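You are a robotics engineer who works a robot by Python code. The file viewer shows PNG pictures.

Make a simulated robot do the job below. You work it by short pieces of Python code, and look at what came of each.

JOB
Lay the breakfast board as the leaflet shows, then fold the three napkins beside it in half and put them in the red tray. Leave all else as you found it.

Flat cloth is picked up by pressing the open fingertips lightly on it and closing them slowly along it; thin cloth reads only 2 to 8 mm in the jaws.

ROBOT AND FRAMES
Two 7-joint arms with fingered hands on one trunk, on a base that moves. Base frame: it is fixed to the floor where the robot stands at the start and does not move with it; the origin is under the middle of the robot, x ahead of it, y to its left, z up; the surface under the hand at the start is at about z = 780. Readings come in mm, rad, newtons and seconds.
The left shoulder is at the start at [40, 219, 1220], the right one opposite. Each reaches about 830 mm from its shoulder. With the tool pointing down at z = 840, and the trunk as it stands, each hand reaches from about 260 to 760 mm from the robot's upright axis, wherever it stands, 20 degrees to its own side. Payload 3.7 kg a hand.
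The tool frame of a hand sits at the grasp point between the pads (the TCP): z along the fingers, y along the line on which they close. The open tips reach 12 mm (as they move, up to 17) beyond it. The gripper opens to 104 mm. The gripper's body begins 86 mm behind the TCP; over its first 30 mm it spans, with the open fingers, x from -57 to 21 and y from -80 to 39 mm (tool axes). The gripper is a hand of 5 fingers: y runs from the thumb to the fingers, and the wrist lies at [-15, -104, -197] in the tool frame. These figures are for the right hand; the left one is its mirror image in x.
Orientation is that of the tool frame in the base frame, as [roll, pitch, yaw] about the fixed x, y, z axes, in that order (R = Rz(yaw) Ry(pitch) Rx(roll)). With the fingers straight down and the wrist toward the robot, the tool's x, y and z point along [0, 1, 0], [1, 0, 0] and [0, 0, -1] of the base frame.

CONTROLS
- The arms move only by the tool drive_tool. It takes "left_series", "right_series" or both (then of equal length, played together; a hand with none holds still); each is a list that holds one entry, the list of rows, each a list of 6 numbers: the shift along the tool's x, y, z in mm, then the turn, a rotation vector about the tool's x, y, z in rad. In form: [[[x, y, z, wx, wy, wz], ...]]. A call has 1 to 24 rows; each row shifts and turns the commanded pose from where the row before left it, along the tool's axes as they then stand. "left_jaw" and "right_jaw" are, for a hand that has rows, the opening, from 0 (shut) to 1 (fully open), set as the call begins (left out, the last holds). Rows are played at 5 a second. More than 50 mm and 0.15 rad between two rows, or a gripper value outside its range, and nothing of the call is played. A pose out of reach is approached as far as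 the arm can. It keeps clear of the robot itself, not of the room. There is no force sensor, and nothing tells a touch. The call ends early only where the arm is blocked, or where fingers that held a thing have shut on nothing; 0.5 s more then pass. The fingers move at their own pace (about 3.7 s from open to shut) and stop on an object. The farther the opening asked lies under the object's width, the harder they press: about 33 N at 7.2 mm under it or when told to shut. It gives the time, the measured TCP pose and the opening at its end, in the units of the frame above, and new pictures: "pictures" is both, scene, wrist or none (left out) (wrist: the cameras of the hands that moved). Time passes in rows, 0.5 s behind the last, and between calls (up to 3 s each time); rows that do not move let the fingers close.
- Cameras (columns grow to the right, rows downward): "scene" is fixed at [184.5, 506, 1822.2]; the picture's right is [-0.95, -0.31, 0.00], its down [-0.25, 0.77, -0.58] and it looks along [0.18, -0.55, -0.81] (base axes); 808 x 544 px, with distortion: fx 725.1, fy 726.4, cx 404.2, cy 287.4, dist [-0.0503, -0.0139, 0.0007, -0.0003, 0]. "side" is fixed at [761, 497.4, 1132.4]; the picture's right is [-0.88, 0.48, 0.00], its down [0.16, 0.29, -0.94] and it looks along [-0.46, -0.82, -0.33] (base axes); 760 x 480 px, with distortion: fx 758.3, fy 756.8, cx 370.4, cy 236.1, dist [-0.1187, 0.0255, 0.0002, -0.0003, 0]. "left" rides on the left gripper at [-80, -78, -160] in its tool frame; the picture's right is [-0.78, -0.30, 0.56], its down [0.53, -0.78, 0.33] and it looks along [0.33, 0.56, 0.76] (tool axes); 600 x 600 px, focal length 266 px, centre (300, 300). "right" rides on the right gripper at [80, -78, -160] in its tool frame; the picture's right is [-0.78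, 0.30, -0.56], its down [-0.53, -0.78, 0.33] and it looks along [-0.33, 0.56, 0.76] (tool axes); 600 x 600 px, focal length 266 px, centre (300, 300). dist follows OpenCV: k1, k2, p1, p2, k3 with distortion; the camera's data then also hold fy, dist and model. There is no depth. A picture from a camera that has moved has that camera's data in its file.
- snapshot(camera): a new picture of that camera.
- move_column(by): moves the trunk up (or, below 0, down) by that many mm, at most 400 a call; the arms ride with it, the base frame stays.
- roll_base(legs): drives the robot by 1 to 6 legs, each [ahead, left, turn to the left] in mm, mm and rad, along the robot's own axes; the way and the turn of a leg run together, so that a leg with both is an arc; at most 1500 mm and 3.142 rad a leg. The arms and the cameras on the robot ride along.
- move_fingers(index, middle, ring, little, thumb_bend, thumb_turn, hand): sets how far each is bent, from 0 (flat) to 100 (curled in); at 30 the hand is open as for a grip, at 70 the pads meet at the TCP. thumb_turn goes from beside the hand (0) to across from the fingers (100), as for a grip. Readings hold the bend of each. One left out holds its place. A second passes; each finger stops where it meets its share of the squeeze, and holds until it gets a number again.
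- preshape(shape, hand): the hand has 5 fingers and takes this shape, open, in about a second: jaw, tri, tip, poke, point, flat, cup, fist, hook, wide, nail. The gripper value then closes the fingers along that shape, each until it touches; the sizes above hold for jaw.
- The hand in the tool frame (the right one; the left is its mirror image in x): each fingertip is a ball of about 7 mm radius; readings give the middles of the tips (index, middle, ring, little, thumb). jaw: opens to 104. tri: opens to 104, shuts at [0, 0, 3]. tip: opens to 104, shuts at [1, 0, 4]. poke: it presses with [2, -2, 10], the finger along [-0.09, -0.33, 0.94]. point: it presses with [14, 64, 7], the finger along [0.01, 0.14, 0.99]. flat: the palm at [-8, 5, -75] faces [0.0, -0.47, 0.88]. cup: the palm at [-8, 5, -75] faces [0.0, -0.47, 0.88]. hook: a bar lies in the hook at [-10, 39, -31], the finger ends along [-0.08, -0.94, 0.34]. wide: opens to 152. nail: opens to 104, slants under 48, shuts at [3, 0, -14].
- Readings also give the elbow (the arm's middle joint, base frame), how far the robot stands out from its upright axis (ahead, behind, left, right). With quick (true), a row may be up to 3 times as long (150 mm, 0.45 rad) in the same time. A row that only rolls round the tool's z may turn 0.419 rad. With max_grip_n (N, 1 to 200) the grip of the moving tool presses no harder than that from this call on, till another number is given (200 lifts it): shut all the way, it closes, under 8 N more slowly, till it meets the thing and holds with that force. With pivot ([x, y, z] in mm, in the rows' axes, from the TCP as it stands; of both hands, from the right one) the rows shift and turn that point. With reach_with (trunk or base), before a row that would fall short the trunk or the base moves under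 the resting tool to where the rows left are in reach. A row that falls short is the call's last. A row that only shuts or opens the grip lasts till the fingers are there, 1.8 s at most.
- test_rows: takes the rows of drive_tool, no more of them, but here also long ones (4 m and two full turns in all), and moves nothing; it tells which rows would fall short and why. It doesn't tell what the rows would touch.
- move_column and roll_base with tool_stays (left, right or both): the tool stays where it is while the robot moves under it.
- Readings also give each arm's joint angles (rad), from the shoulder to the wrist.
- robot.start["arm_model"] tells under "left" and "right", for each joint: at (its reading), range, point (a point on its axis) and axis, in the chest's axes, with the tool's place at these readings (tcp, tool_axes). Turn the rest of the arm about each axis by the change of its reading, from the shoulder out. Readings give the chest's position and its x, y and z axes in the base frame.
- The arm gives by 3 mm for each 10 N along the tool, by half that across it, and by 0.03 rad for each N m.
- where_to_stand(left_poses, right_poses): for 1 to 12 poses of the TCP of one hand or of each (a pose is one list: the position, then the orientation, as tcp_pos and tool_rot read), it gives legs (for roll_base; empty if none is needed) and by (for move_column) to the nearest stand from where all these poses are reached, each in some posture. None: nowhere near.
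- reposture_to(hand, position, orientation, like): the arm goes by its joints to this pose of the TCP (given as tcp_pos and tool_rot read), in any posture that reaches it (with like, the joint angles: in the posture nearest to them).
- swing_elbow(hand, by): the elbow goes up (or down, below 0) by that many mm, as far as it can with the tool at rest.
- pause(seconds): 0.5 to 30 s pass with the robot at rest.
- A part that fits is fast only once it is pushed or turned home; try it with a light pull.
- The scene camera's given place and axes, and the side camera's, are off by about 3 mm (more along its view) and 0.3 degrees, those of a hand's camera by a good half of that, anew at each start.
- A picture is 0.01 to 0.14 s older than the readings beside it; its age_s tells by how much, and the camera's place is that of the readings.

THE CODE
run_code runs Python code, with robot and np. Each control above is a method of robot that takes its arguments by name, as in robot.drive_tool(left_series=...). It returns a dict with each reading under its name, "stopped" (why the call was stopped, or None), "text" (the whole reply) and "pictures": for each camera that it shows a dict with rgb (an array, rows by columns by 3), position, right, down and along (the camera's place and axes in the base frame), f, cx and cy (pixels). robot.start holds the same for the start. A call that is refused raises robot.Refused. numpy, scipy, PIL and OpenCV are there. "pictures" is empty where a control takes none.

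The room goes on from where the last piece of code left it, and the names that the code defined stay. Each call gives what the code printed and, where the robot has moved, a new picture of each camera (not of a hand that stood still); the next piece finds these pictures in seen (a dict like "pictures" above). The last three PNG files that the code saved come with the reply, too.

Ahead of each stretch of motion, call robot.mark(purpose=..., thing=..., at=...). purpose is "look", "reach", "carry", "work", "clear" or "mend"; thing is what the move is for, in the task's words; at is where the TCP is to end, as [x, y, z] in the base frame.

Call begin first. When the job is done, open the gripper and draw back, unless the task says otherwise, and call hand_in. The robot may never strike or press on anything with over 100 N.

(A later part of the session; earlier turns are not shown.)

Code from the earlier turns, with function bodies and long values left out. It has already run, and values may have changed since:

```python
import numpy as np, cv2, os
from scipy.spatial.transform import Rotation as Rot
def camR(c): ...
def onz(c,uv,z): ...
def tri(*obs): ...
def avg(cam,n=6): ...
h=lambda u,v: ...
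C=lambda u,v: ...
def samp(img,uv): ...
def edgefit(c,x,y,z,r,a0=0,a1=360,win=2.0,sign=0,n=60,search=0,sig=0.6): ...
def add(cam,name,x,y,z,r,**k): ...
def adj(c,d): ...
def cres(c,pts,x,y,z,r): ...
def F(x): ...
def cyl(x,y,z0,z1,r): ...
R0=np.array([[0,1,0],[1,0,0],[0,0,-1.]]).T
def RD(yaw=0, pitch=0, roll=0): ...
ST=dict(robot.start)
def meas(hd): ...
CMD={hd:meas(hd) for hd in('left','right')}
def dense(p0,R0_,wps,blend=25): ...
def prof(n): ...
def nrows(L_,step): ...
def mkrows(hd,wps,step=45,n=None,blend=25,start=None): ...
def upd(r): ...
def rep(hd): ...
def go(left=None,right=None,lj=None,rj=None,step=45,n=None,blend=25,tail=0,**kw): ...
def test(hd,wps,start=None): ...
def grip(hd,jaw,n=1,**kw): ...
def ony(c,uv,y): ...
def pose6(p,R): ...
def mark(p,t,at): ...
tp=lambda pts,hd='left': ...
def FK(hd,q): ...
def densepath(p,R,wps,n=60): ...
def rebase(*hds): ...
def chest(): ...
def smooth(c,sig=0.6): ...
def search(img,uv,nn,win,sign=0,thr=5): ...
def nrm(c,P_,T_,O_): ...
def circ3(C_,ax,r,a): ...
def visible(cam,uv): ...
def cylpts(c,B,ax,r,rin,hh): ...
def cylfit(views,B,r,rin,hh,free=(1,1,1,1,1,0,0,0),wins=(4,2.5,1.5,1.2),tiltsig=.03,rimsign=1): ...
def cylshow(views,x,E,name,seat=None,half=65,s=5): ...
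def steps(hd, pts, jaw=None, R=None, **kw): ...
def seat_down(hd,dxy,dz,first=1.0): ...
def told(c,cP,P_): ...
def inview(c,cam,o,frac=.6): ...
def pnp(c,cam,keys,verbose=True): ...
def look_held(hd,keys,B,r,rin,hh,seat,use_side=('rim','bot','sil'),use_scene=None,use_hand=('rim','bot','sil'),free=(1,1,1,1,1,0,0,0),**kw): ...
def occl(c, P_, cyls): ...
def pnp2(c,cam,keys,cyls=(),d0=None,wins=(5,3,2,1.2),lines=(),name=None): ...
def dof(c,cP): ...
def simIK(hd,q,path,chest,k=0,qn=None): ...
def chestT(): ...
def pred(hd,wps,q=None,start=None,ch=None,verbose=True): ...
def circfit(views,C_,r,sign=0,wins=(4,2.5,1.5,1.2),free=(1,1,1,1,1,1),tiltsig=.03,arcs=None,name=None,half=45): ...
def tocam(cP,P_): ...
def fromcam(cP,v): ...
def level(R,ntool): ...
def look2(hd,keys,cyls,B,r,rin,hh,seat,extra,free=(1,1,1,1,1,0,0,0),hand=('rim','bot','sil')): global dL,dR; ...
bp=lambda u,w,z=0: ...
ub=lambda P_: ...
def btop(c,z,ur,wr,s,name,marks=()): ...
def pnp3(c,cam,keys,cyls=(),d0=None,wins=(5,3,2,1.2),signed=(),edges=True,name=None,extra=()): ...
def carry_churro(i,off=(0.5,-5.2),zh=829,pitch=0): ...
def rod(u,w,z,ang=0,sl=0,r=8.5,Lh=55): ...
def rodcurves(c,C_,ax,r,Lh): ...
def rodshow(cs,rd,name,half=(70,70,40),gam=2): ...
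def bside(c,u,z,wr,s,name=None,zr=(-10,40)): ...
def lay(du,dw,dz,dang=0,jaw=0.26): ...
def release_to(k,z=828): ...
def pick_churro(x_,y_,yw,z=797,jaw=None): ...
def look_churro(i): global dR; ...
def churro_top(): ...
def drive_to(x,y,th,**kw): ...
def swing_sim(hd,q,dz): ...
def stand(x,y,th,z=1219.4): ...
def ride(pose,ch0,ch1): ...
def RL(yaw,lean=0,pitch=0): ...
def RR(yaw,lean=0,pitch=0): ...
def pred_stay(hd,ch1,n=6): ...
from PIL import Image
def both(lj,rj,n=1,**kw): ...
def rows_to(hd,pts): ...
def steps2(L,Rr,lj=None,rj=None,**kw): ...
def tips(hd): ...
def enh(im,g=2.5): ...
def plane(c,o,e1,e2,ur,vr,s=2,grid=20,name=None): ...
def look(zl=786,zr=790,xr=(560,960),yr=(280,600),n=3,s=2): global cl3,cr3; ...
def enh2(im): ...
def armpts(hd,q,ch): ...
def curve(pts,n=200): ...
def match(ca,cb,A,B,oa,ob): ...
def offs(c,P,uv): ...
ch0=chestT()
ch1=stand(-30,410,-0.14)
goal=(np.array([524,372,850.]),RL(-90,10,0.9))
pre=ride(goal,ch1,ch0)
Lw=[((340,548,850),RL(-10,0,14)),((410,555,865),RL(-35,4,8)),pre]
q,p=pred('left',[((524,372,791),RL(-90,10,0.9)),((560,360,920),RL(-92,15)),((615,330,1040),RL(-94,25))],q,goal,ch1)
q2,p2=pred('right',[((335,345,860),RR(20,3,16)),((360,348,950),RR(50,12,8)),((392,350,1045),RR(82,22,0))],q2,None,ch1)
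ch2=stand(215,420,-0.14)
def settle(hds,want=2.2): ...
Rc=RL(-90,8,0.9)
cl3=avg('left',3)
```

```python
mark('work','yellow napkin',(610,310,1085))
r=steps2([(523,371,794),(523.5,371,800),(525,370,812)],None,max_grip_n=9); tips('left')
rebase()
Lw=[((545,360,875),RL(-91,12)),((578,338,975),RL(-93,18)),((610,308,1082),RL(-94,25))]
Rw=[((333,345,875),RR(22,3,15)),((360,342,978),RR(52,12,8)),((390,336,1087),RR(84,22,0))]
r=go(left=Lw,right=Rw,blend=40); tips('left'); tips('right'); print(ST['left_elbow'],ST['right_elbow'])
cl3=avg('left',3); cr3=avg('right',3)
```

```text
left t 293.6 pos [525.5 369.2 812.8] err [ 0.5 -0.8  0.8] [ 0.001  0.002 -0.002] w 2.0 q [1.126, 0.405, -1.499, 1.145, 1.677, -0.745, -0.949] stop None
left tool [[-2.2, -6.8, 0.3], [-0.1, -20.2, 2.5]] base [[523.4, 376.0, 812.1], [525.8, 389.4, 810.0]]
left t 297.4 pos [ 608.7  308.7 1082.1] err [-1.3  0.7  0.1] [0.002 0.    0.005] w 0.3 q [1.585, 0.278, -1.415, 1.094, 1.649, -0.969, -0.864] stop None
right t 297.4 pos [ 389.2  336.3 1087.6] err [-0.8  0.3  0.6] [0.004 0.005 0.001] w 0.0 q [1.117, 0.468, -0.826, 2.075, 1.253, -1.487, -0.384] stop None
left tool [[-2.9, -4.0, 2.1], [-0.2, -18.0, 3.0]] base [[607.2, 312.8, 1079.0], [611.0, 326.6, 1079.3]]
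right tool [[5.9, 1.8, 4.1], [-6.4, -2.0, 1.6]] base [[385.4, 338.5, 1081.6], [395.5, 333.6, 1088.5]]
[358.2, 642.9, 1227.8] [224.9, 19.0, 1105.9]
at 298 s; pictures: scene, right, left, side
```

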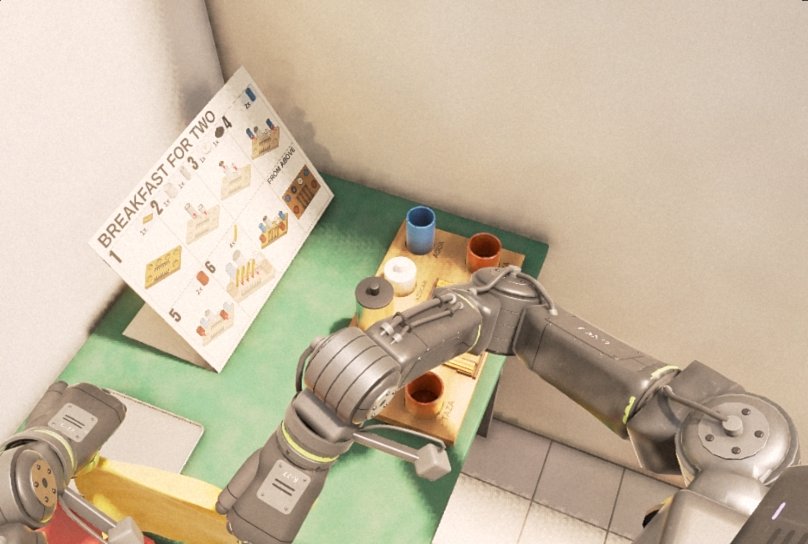

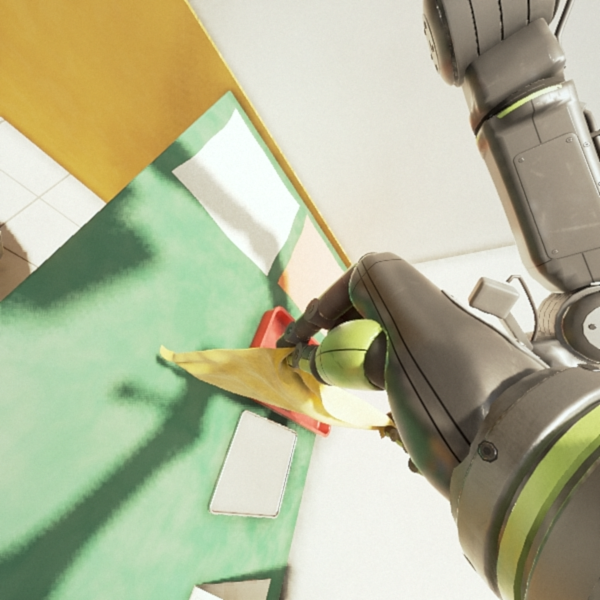

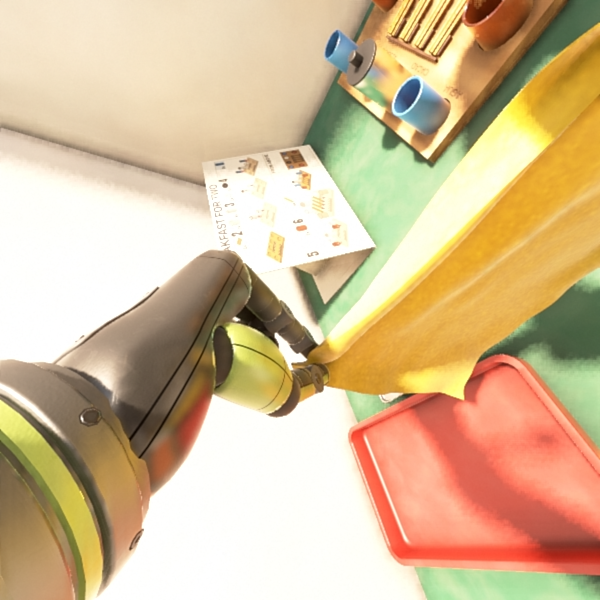

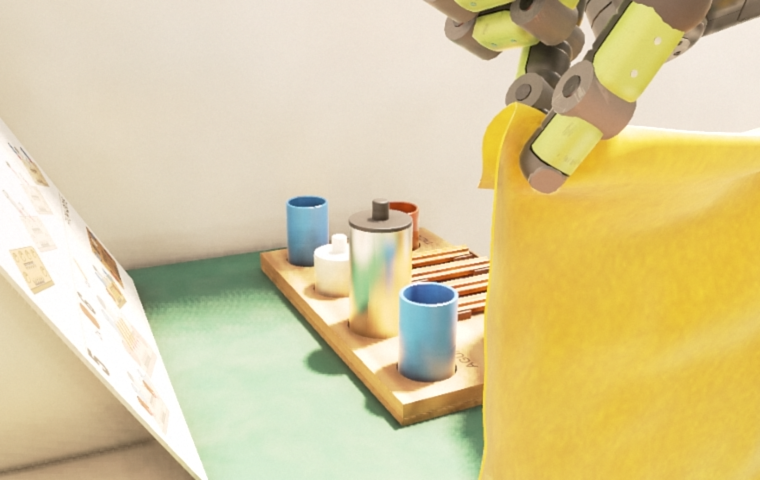

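```python
e1=np.array([1,-0.05,0])
a=plane(cl3,(500,324,1080),e1,(0,0,1),(-170,170),(-320,50),2.2)
b=plane(cr3,(505,333,1085),e1,(0,0,1),(-170,170),(-320,50),2.2)
Image.fromarray(enh(np.hstack([a,b]),1.5)).save('a.png')
cs=avg('scene',3)
a=cv2.resize(cr3['rgb'][300:460,140:420],None,fx=4,fy=4,interpolation=cv2.INTER_CUBIC)
Image.fromarray(enh(a,1.8)).save('b.png')
for nm,c,uv in (('near',cr3,(161,346)),('far',cl3,(463,399))):
    print(nm,[onz(c,uv,z).round().tolist() for z in (850,835,820,805)])
```

```text
near [[[407.0, 350.0, 850.0]], [[414.0, 353.0, 835.0]], [[421.0, 357.0, 820.0]], [[427.0, 360.0, 805.0]]]
far [[[652.0, 356.0, 850.0]], [[659.0, 355.0, 835.0]], [[667.0, 353.0, 820.0]], [[675.0, 351.0, 805.0]]]
at 299 s; pictures: a.png, b.png
```

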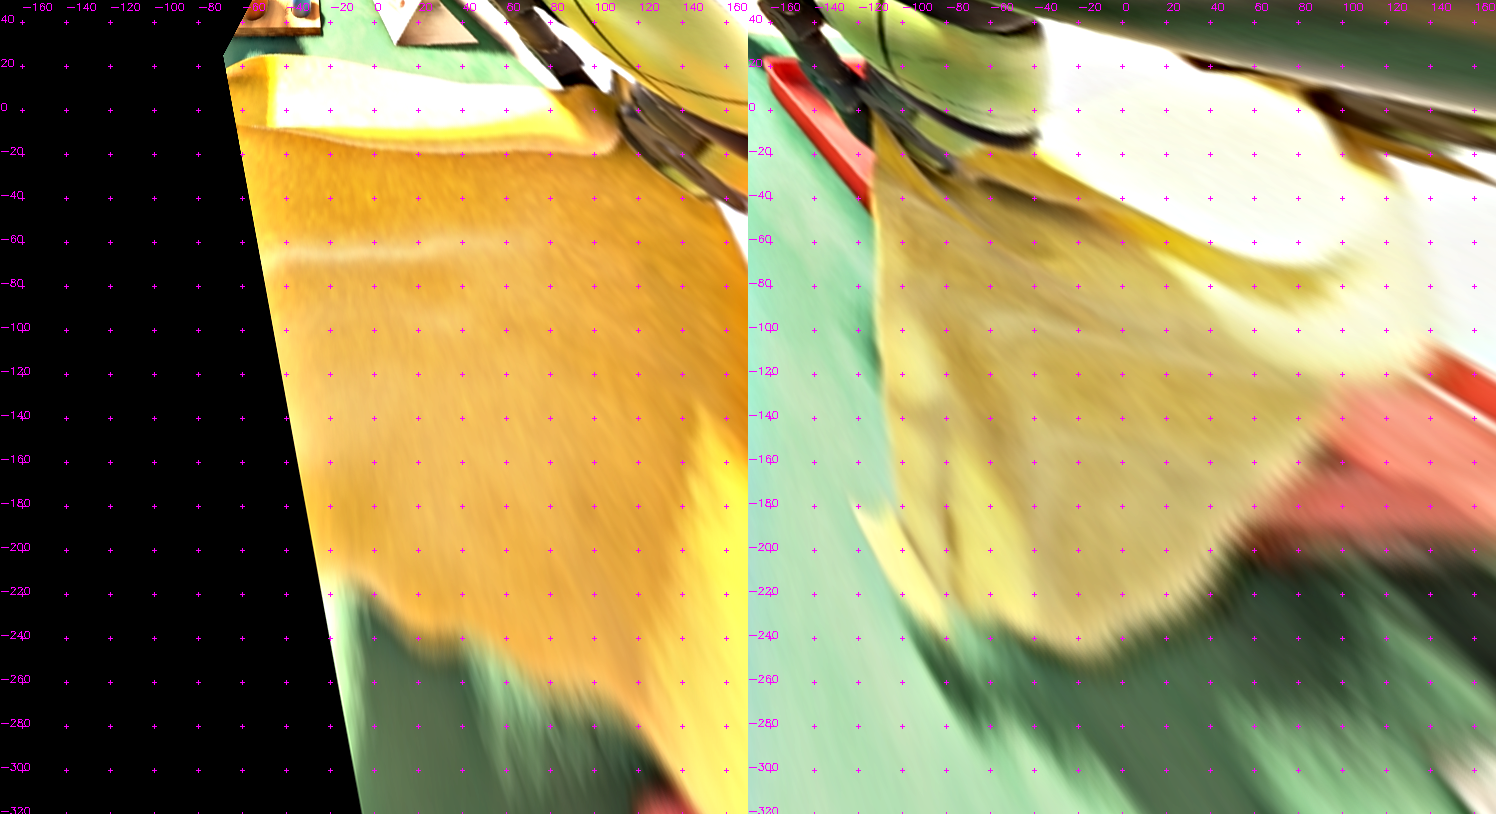

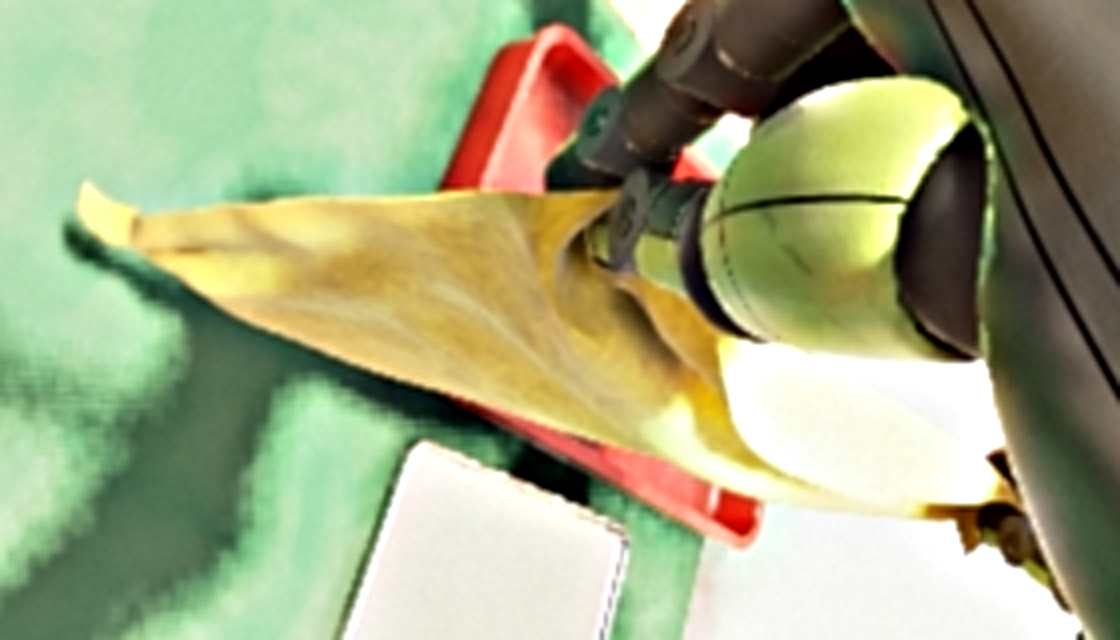

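```python
def simcloth(path,L=247,Lg=20,mu=0.45,curl=0.0,floor=784,T=0.2,start=None):
    # 2-D chain in the tray's cross-section; v=0 inner right wall, v=181 inner left wall
    n=17; l=L/n; g=9810.; dt=2.5e-4; B=g*Lg**3
    P=np.c_[np.full(n+1,path[0][0]),path[0][1]-l*np.arange(n+1)].astype(float) if start is None else start.copy(); V=np.zeros_like(P); out=[]
    boxes=[(-9,0,819),(181,190,819)]
    ks=0.35/dt**2
    for a,b in zip(path[:-1],path[1:]):
        a=np.array(a,float); b=np.array(b,float); m=int(T/dt)
        for i in range(m):
            F=np.zeros_like(P); F[:,1]=-g
            d=np.diff(P,axis=0); ln=np.linalg.norm(d,axis=1); t=d/ln[:,None]; f=(ks*(ln-l)+0.1/dt*np.sum(np.diff(V,axis=0)*t,1))[:,None]*t; F[:-1]+=f; F[1:]-=f
            th=np.arctan2(t[:-1,0]*t[1:,1]-t[:-1,1]*t[1:,0],np.sum(t[:-1]*t[1:],1)); th[-3:]-=curl; nr=np.c_[-t[:,1],t[:,0]]/l
            M=(B/l**2*th)[:,None]; F[2:]-=M*nr[1:]; F[1:-1]+=M*(nr[1:]+nr[:-1]); F[:-2]-=M*nr[:-1]
            # contacts sampled along the segments
            for s in (0,1/3,2/3):
                Q=P[1:]*(1-s)+P[:-1]*s; W=V[1:]*(1-s)+V[:-1]*s; N=np.zeros_like(Q); pen=floor+1-Q[:,1]; N[:,1]=1
                for v0,v1,zt in boxes:
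                    c=np.c_[np.full(n,(v0+v1)/2),np.minimum(Q[:,1],zt-4.5)]; e=Q-c; de=np.linalg.norm(e,axis=1)+1e-9; p2=5.5-de; k=p2>pen; pen=np.where(k,p2,pen); N[k]=(e/de[:,None])[k]
                fn=np.where(pen>0,np.maximum(0,2e5*pen-150*np.sum(W*N,1)),0); tt=np.c_[-N[:,1],N[:,0]]; vt=np.sum(W*tt,1)
                C=fn[:,None]*N-(np.clip(vt*600,-mu*fn,mu*fn))[:,None]*tt; F[1:]+=C*(1-s); F[:-1]+=C*s
            V+=dt*(F-5*V); V[0]=(b-a)/T; P+=dt*V; P[0]=a+(b-a)*(i+1)/m
        out.append(P.copy())
    return out
def drawsim(outs,name='a.png'):
    ims=[]
    for o in outs:
        im=np.full((420,500,3),255,np.uint8); f=lambda p:(int((p[0]+90)*1.4),int((1075-p[1])*1.4))
        cv2.polylines(im,[np.array([f(p) for p in [(-9,784),(-9,819),(0,819),(0,784),(181,784),(181,819),(190,819),(190,784)]])],False,(220,0,0),1)
        for i,P in enumerate(o): cv2.polylines(im,[np.array([f(p) for p in P])],False,(0,int(200*i/len(o)),255-int(255*i/len(o))) if i<len(o)-1 else (0,0,0),1 if i<len(o)-1 else 2)
        ims.append(im)
    Image.fromarray(np.hstack(ims)).save(name)
import time; t0=time.time()
pA=[(-45,1070),(-45,1040),(-25,1020),(15,1005),(55,985),(90,960),(120,935),(145,910),(165,890),(178,880),(178,880)]
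pB=[(-45,1070),(-45,1040),(-25,1020),(15,1010),(55,995),(95,975),(130,950),(160,920),(185,895),(195,880),(195,880)]
oA=simcloth(pA,curl=0.25); oB=simcloth(pB,curl=0.25); oC=simcloth(pA,curl=0.25,mu=0.8)
drawsim([oA,oB,oC]); print(time.time()-t0,[o[-1][-1].round() for o in (oA,oB,oC)])
```

```text
5.778406143188477 [array([-29., 815.]), array([ 10., 785.]), array([-26., 803.])]
at 299 s; pictures: a.png
```

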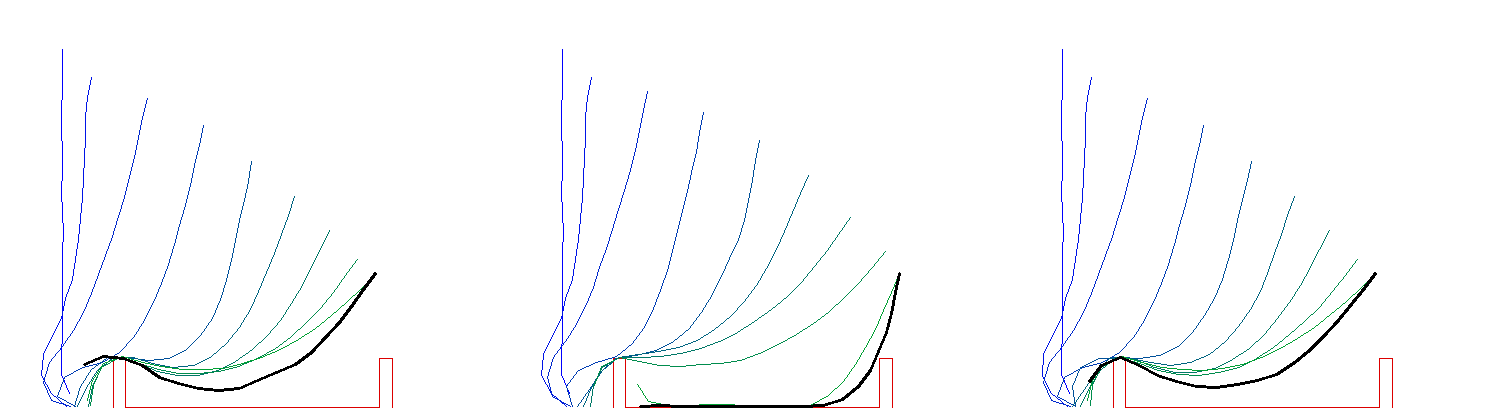

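```python
XL,XR=866,646
def tv(hd,v,z,dx=0):
    # tray cross-section (v,z) -> told TCP
    if hd=='left': x=XL+dx-0.078*0+0.078*(v-90); return (x,329-0.078*(x-755)+v-6+LOFF,z+DZL)
    x=XR+dx+0.078*(v-90); return (x,329-0.078*(x-5-755)+v+5+ROFF,z+DZR)
LOFF,ROFF,DZL,DZR=-11,0,-6,10
mark('carry','yellow napkin',tv('left',195,880))
drive_to(213,378,-0.14); print(ST['left_elbow'],ST['right_elbow'],ST['left_width'])
RLf=RL(-94,25); RRf=RR(86,22)
pB=[(-40,1060),(-42,1038),(-25,1020),(15,1010),(55,995),(95,975),(130,950),(160,920),(178,900)]
print([np.round(tv('left',*p)) for p in pB[:1]],[np.round(tv('right',*p)) for p in pB[:1]])
r=steps2([(tv('left',*p),RLf) for p in pB],[(tv('right',*p),RRf) for p in pB]); tips('left'); tips('right'); print(ST['left_elbow'],ST['right_elbow'])
look(786,790)
```

```text
None [219.4, 377.8, -0.147] [856.2, 276.3, 1081.4] [637.0, 305.0, 1086.9]
[605.9, 611.0, 1228.0] [471.0, -12.0, 1104.9] 0.3
[array([ 856.,  264., 1054.])] [array([ 636.,  304., 1070.])]
left t 304.3 pos [872.1 481.9 894.2] err [-0.8  1.1  0.2] [-0.001 -0.002  0.006] w 0.3 q [1.189, 0.675, -1.344, 1.143, 1.806, -0.806, -1.422] stop None
right t 304.3 pos [652.8 521.7 909.8] err [-0.1  1.3 -0.2] [-0.     0.002 -0.004] w 0.0 q [0.918, -0.049, -1.26, 1.569, 0.714, -1.126, -0.34] stop None
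left tool [[-2.9, -4.0, 2.1], [-0.2, -18.0, 3.0]] base [[870.6, 486.0, 891.1], [874.3, 499.8, 891.4]]
right tool [[5.9, 1.8, 4.1], [-6.4, -2.0, 1.6]] base [[649.0, 523.8, 903.8], [659.2, 519.2, 910.7]]
[554.8, 735.0, 1128.1] [483.1, 153.0, 1033.0]
at 304 s; pictures: scene, right, left, side, b.png
```

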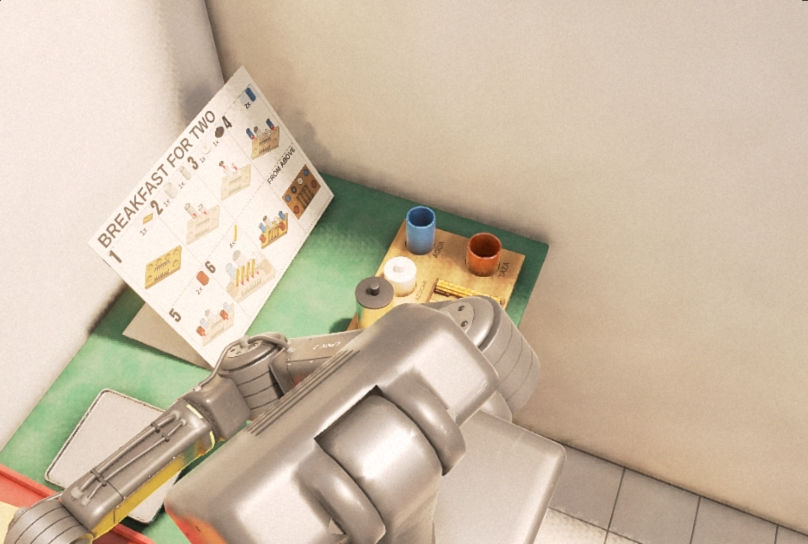

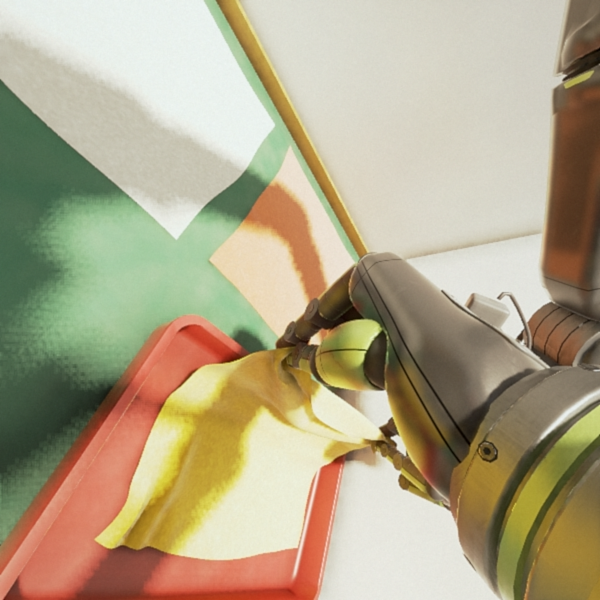

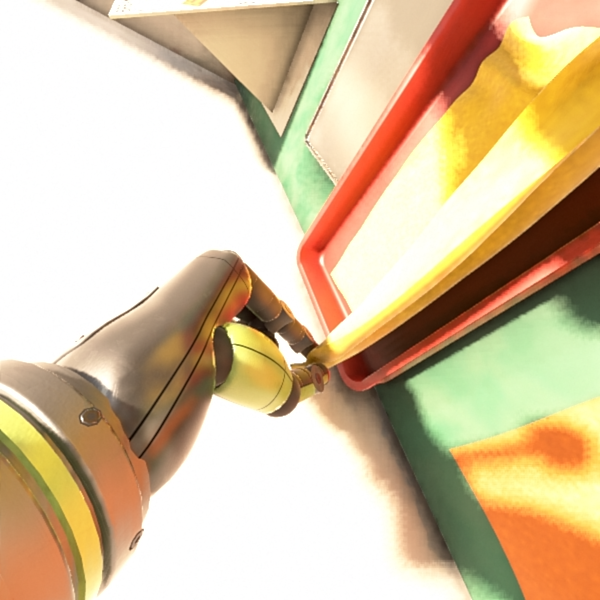

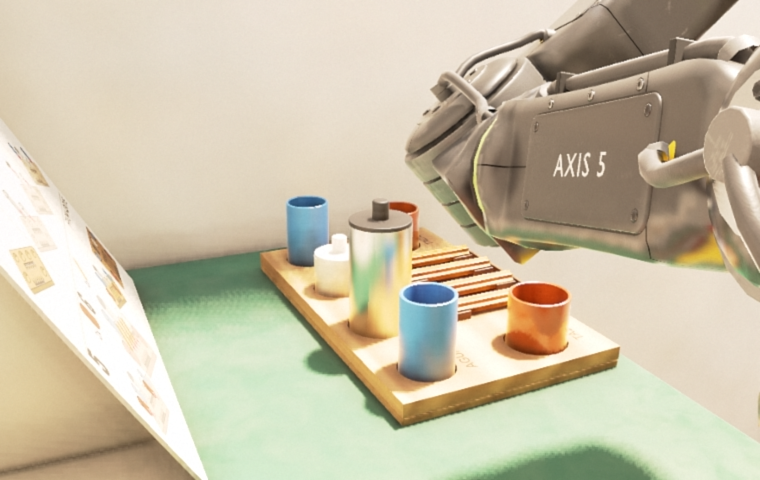

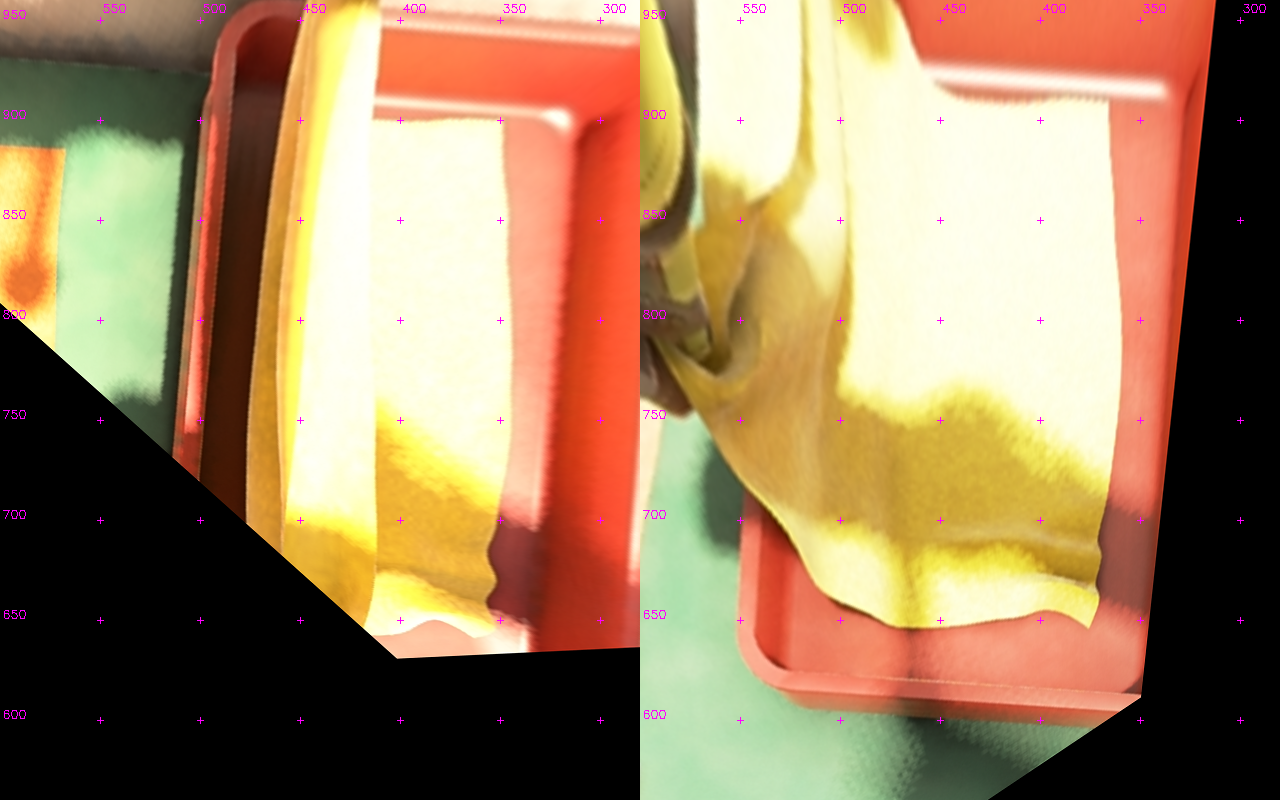

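```python
mark('work','yellow napkin',(879,368,802))
Lp=[((874,460,895),RL(-93,25,3)),((876,431,886),RL(-92,25,8)),((877,404,868),RL(-91,25,14)),((878,383,845),RL(-90,25,19)),((879,369,824),RL(-90,25,23))]
Rp=[((655,499,912),RR(87,22,2)),((658,468,903),RR(88,21,4)),((660,438,884),RR(89,20,7)),((662,414,860),RR(90,19,10)),((663,398,836),RR(90,18,12))]
r=steps2(Lp,Rp); tips('left'); tips('right')
look(787,791,xr=(580,940),yr=(290,530),s=2.6)
```

```text
left t 305.9 pos [878.7 368.8 823.4] err [-0.3 -0.2 -0.6] [-0.002  0.     0.001] w 0.3 q [0.904, 0.339, -0.981, 0.738, 2.101, -0.723, -1.901] stop None
right t 305.9 pos [662.4 398.7 836.3] err [-0.6  0.7  0.3] [0.002 0.003 0.   ] w 0.0 q [0.75, 0.354, -1.171, 1.595, 1.196, -0.777, -0.883] stop None
left tool [[-2.9, -4.0, 2.1], [-0.2, -18.0, 3.0]] base [[877.0, 371.3, 819.0], [879.8, 384.3, 813.8]]
right tool [[5.9, 1.8, 4.1], [-4.7, -1.0, 2.6]] base [[658.0, 401.7, 831.1], [667.7, 397.9, 835.1]]
at 306 s; pictures: scene, right, left, side, b.png
```

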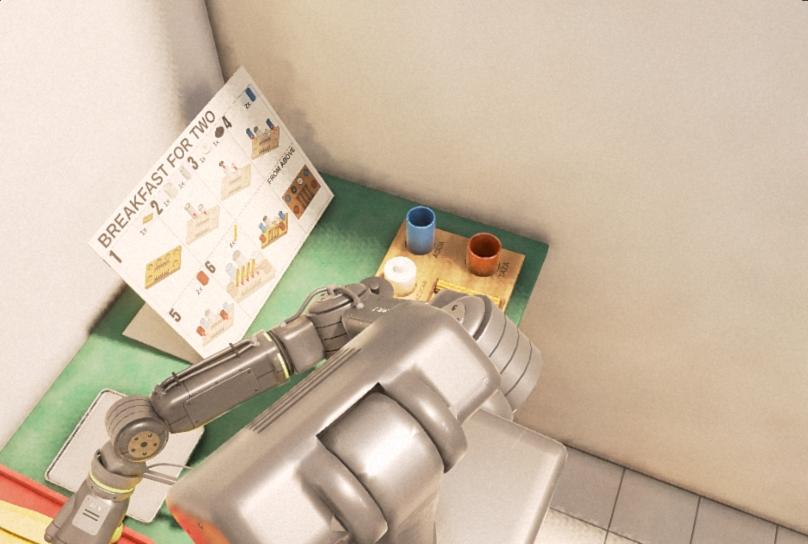

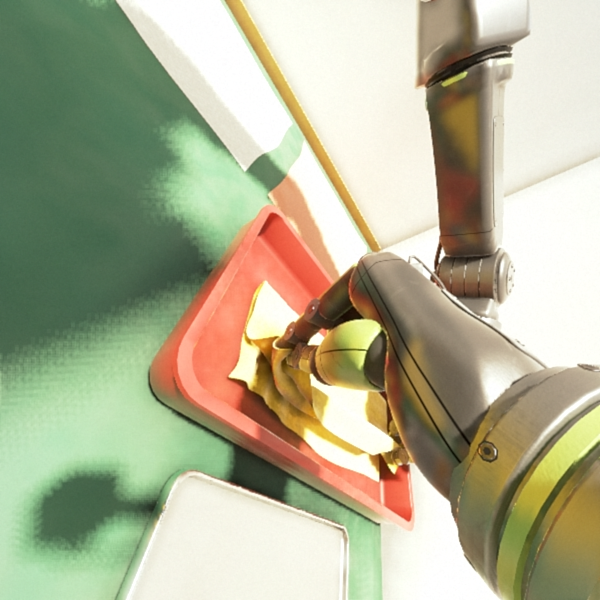

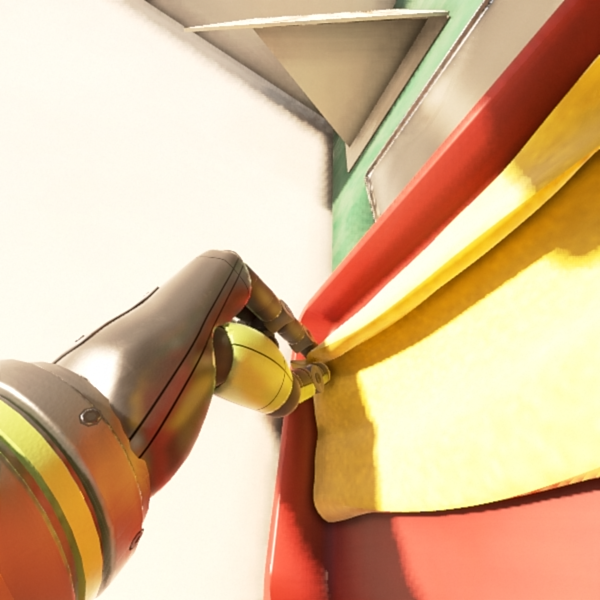

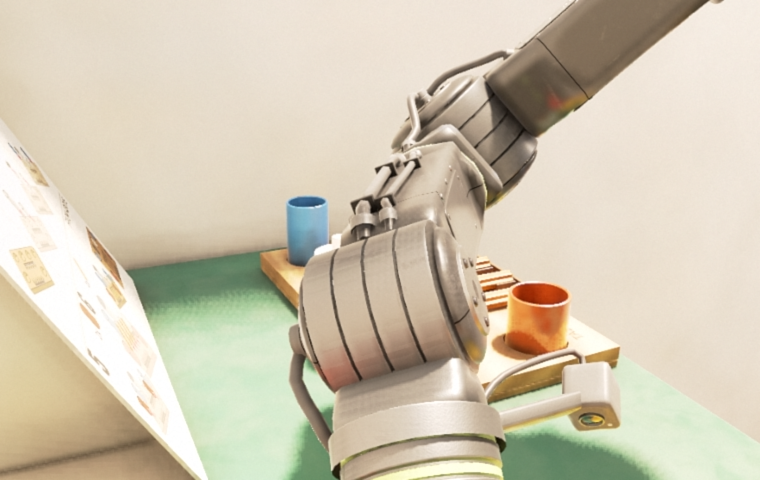

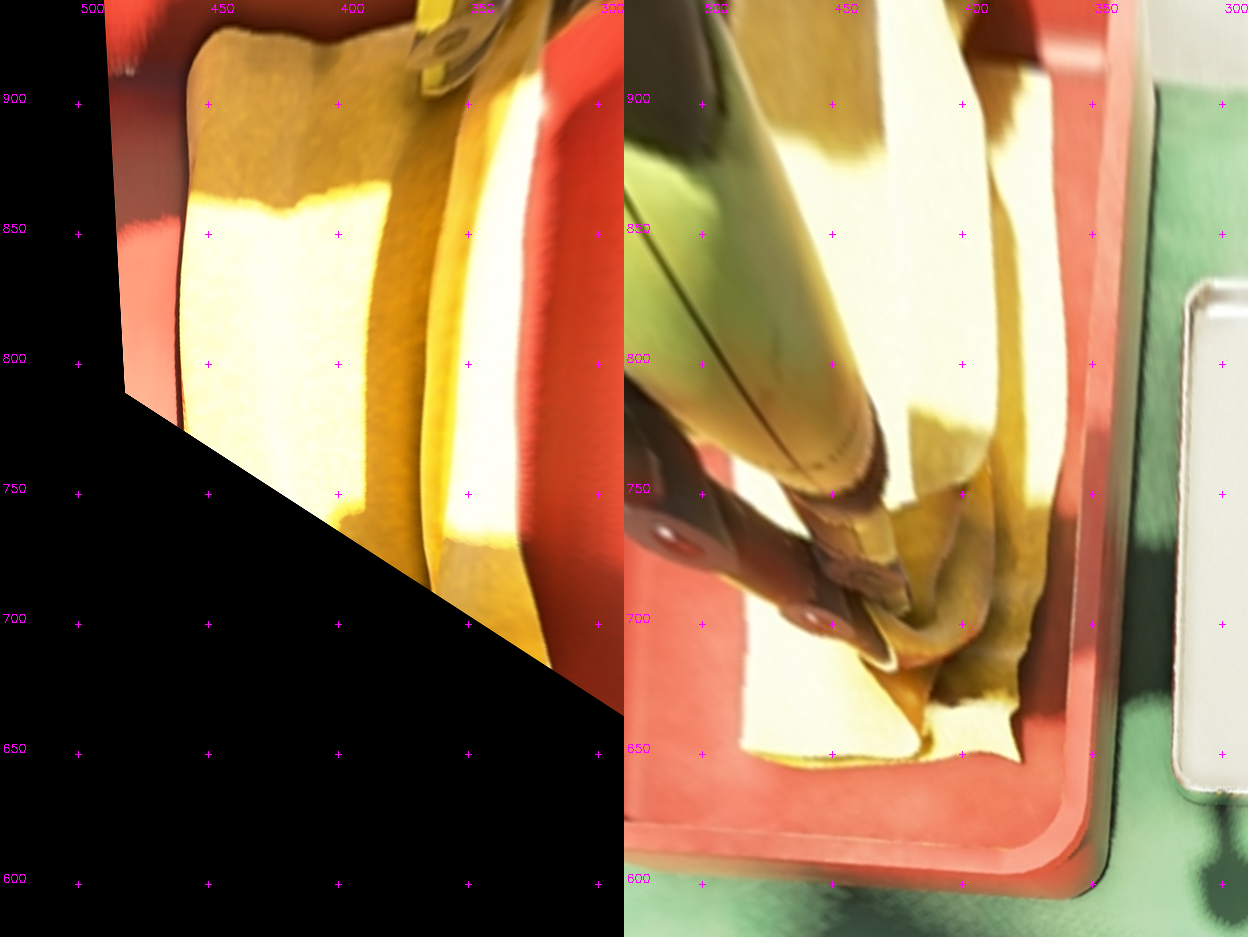

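```python
def initchain(L,hem,px,pz):
    # lying from hem to below the pinch, then rising
    n=17; pts=[(px,pz),(px-8,800),(px-25,785),(hem-60,785)]; c=curve(pts,2000); d=np.r_[0,np.cumsum(np.linalg.norm(np.diff(c,axis=0),axis=1))]
    s=np.linspace(0,L,n+1); return np.c_[np.interp(s,d,c[:,0]),np.interp(s,d,c[:,1])]
def rep_sim(o): 
    P=o[-1]; print('hem %.0f fold %.0f -> %.0f'%(P[-1,0],P[:,0].max(),P[:,0].max()-P[-1,0]))
outs=[]
for L,Lg in ((222,20),):
    p0=[(172,887)]*3+[(150,888),(121,880),(94,860),(73,836),(58,812),(58,812)]
    o=simcloth(p0,L=L,Lg=Lg,start=initchain(L,30,172,887)); rep_sim(o[:2]); rep_sim(o); outs.append(o); H=o[-1][-1,0]
    up=[(29,28),(50,55),(80,85),(109,110),(132,96),(146,84)]
    for dn in ([(131,82),(108,63),(85,42),(65,22),(55,14)],[(131,78),(108,58),(85,38),(65,21),(53,14)]):
        p1=[(H+x,785+h) for x,h in up+dn+[dn[-1]]]; p1[0]=p0[-1]
        o2=simcloth(p1,L=L,Lg=Lg,start=o[-1]); rep_sim(o2); outs.append(o2)
drawsim(outs)
```

```text
hem 35 fold 172 -> 137
hem 34 fold 144 -> 110
hem 33 fold 163 -> 130
hem 32 fold 162 -> 130
at 306 s; pictures: a.png
```

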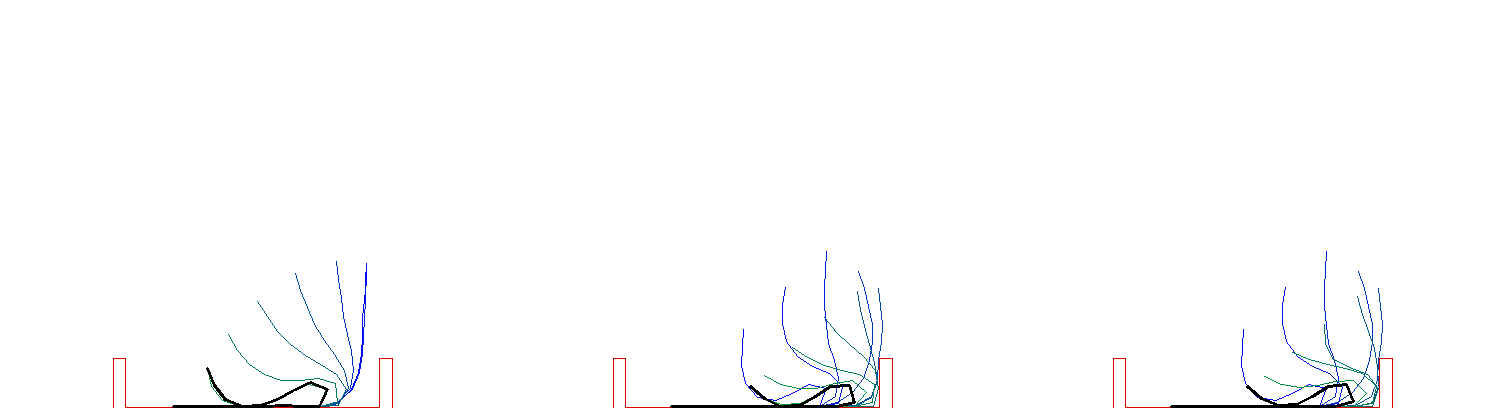

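```python
mark('work','yellow napkin',(874,394,807))
Lxh=[(50,55),(80,85),(109,110),(130,97),(143,85),(130,78),(108,59),(85,39),(66,23),(55,15)]
Rxh=[(45,72),(75,102),(106,131),(126,116),(139,104),(126,96),(103,76),(78,53),(54,32),(36,18)]
pl=[20,14,8,5,3,3,4,5,6,7]; pr=[10,7,4,2,2,3,5,8,10,12]
Lp=[((875,338+x,793+h+0.15*p),RL(-90,25,p)) for (x,h),p in zip(Lxh,pl)]
Rp=[((661,378+x,797+h),RR(90,18,p)) for (x,h),p in zip(Rxh,pr)]
r=steps2(Lp,Rp); tips('left'); tips('right')
look(787,791,xr=(580,940),yr=(290,530),s=2.6)
```

```text
left t 308.7 pos [874.2 393.4 809.3] err [-0.8  0.4  0.2] [-0.004  0.002  0.002] w 6.5 q [1.021, 0.41, -1.278, 0.873, 1.862, -0.621, -1.553] stop None
right t 308.7 pos [661.  414.6 815. ] err [0.  0.6 0. ] [-0.003 -0.001  0.002] w 0.0 q [0.742, 0.311, -1.216, 1.531, 1.173, -0.726, -0.89] stop None
left tool [[-3.7, -3.7, 0.8], [0.5, -19.2, 2.5]] base [[871.2, 396.8, 806.6], [875.7, 412.2, 804.8]]
right tool [[5.9, 1.8, 4.1], [-5.6, -1.3, 1.8]] base [[656.7, 417.5, 809.8], [666.9, 413.3, 814.8]]
at 309 s; pictures: scene, right, left, side, b.png
```

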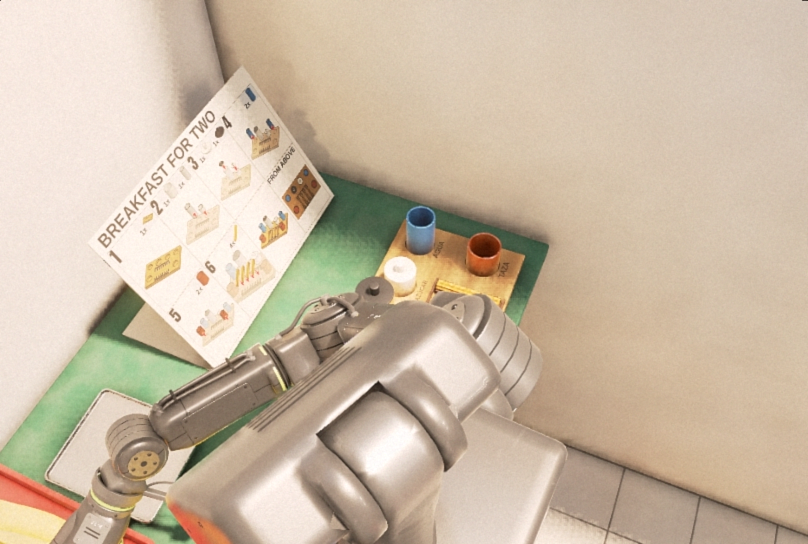

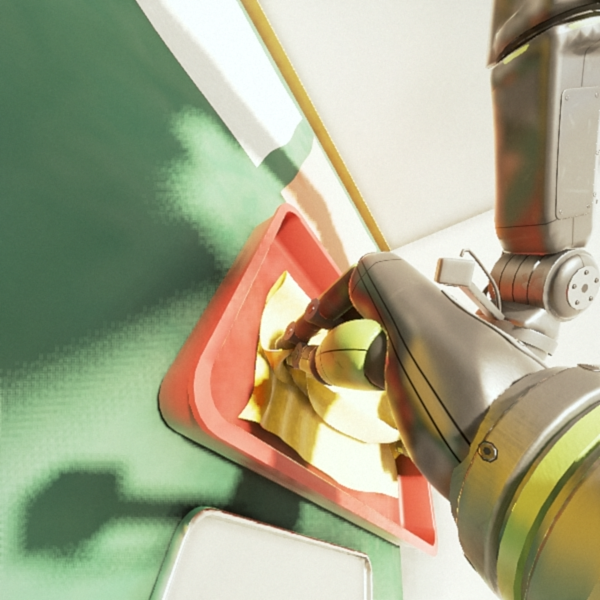

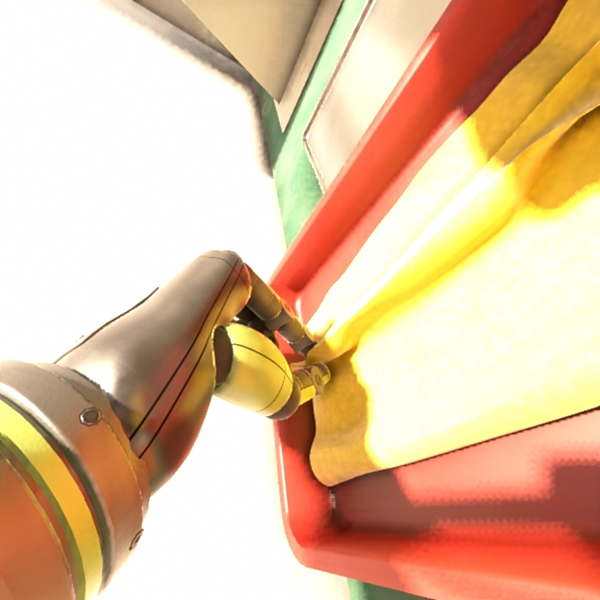

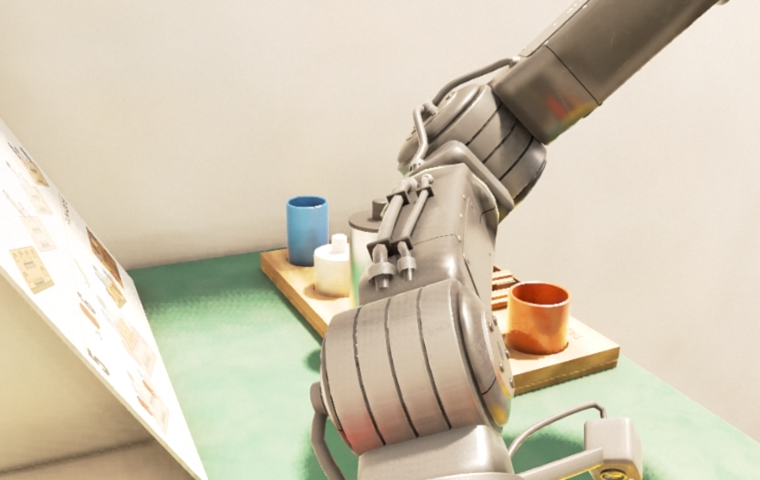

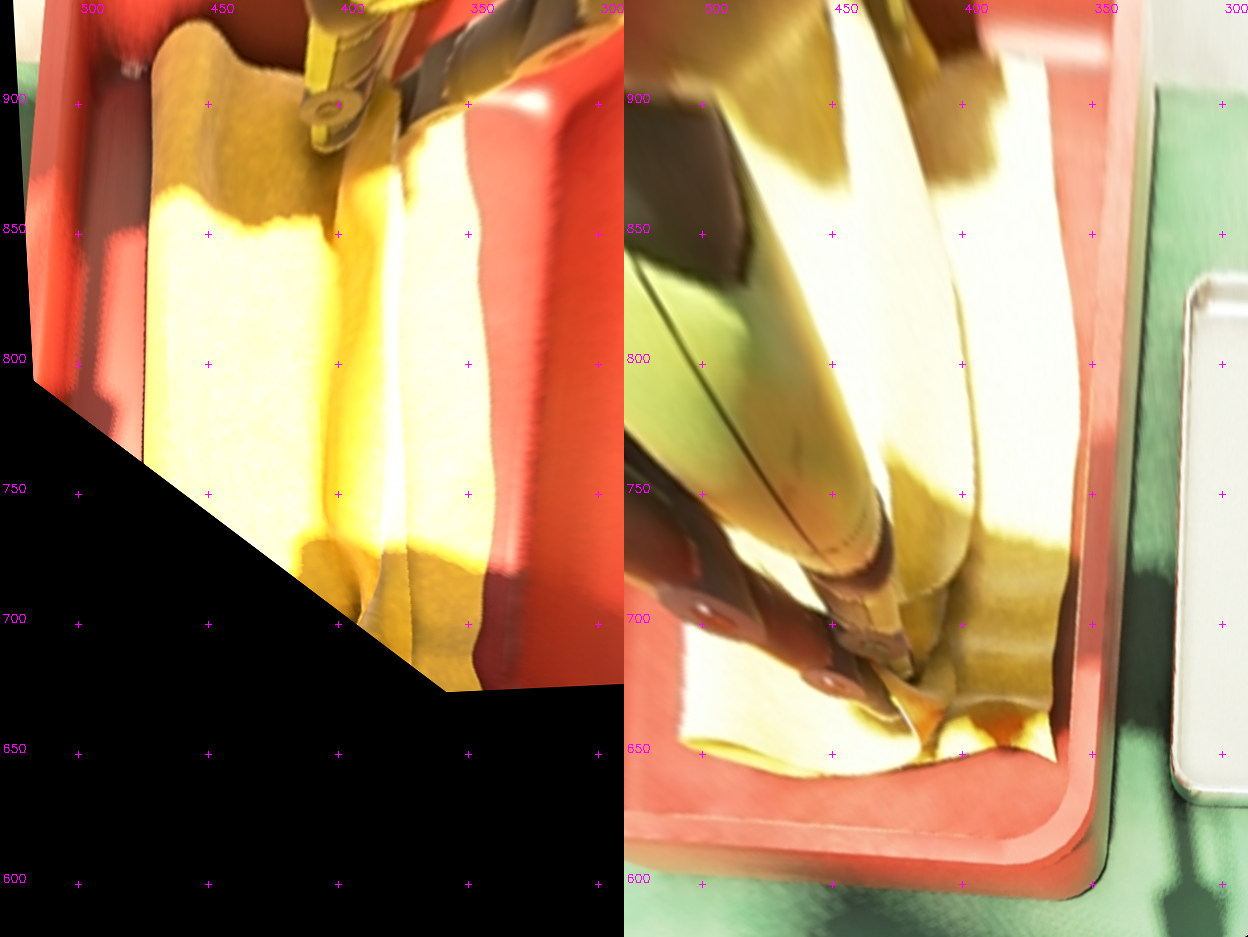

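```python
Lp=[((875,392,809),RL(-90,25,6)),((875,390,809),RL(-90,25,5)),(875,389,809)]
Rp=[((661,405,814),RR(90,18,9)),((661,396,813),RR(90,18,6)),((661,390,812),RR(90,18,4))]
r=steps2(Lp,Rp)
mark('clear','yellow napkin',(850,420,900))
Lp=[(875,389,809)]*4+[(875,388,814),(874,388,828),(871,392,850),((864,402,875),RL(-91,23,3)),((855,415,895),RL(-92,21,0))]
Rp=[(661,391,812),(661,393,812),(661,394,812),(661,394,813),(661,394,818),(661,395,832),(661,399,854),((660,409,879),RR(89,17,2)),((658,422,900),RR(88,16,0))]
r=steps2(Lp,Rp,0.3,0.3); tips('left'); tips('right')
look(787,791,xr=(580,940),yr=(290,530),s=2.6,n=5)
```

```text
left t 309.8 pos [874.2 388.1 809.2] err [-0.8 -0.9  0.2] [-0.     0.002  0.001] w 6.5 q [1.045, 0.398, -1.321, 0.88, 1.812, -0.611, -1.482] stop None
right t 309.8 pos [661.3 390.2 812.5] err [0.3 0.2 0.5] [ 0.    -0.002  0.002] w 0.0 q [0.787, 0.328, -1.246, 1.569, 1.063, -0.833, -0.787] stop None
left t 312.2 pos [853.7 415.7 894.9] err [-1.3  0.7 -0.1] [0.001 0.003 0.004] w 30.4 q [1.241, 0.569, -1.429, 1.173, 1.721, -0.782, -1.168] stop None
right t 312.2 pos [658.  423.3 899.9] err [ 0.   1.3 -0.1] [ 0.001  0.001 -0.002] w 31.7 q [0.942, 0.223, -1.216, 1.681, 1.005, -1.098, -0.503] stop None
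left tool [[-0.6, 21.1, 4.3], [0.3, -24.3, 3.1]] base [[854.0, 394.6, 890.7], [855.8, 439.9, 892.1]]
right tool [[0.4, 22.9, 4.3], [-0.5, -23.7, 2.6]] base [[659.6, 446.2, 895.7], [658.3, 399.6, 897.5]]
at 312 s; pictures: scene, right, left, side, b.png
```

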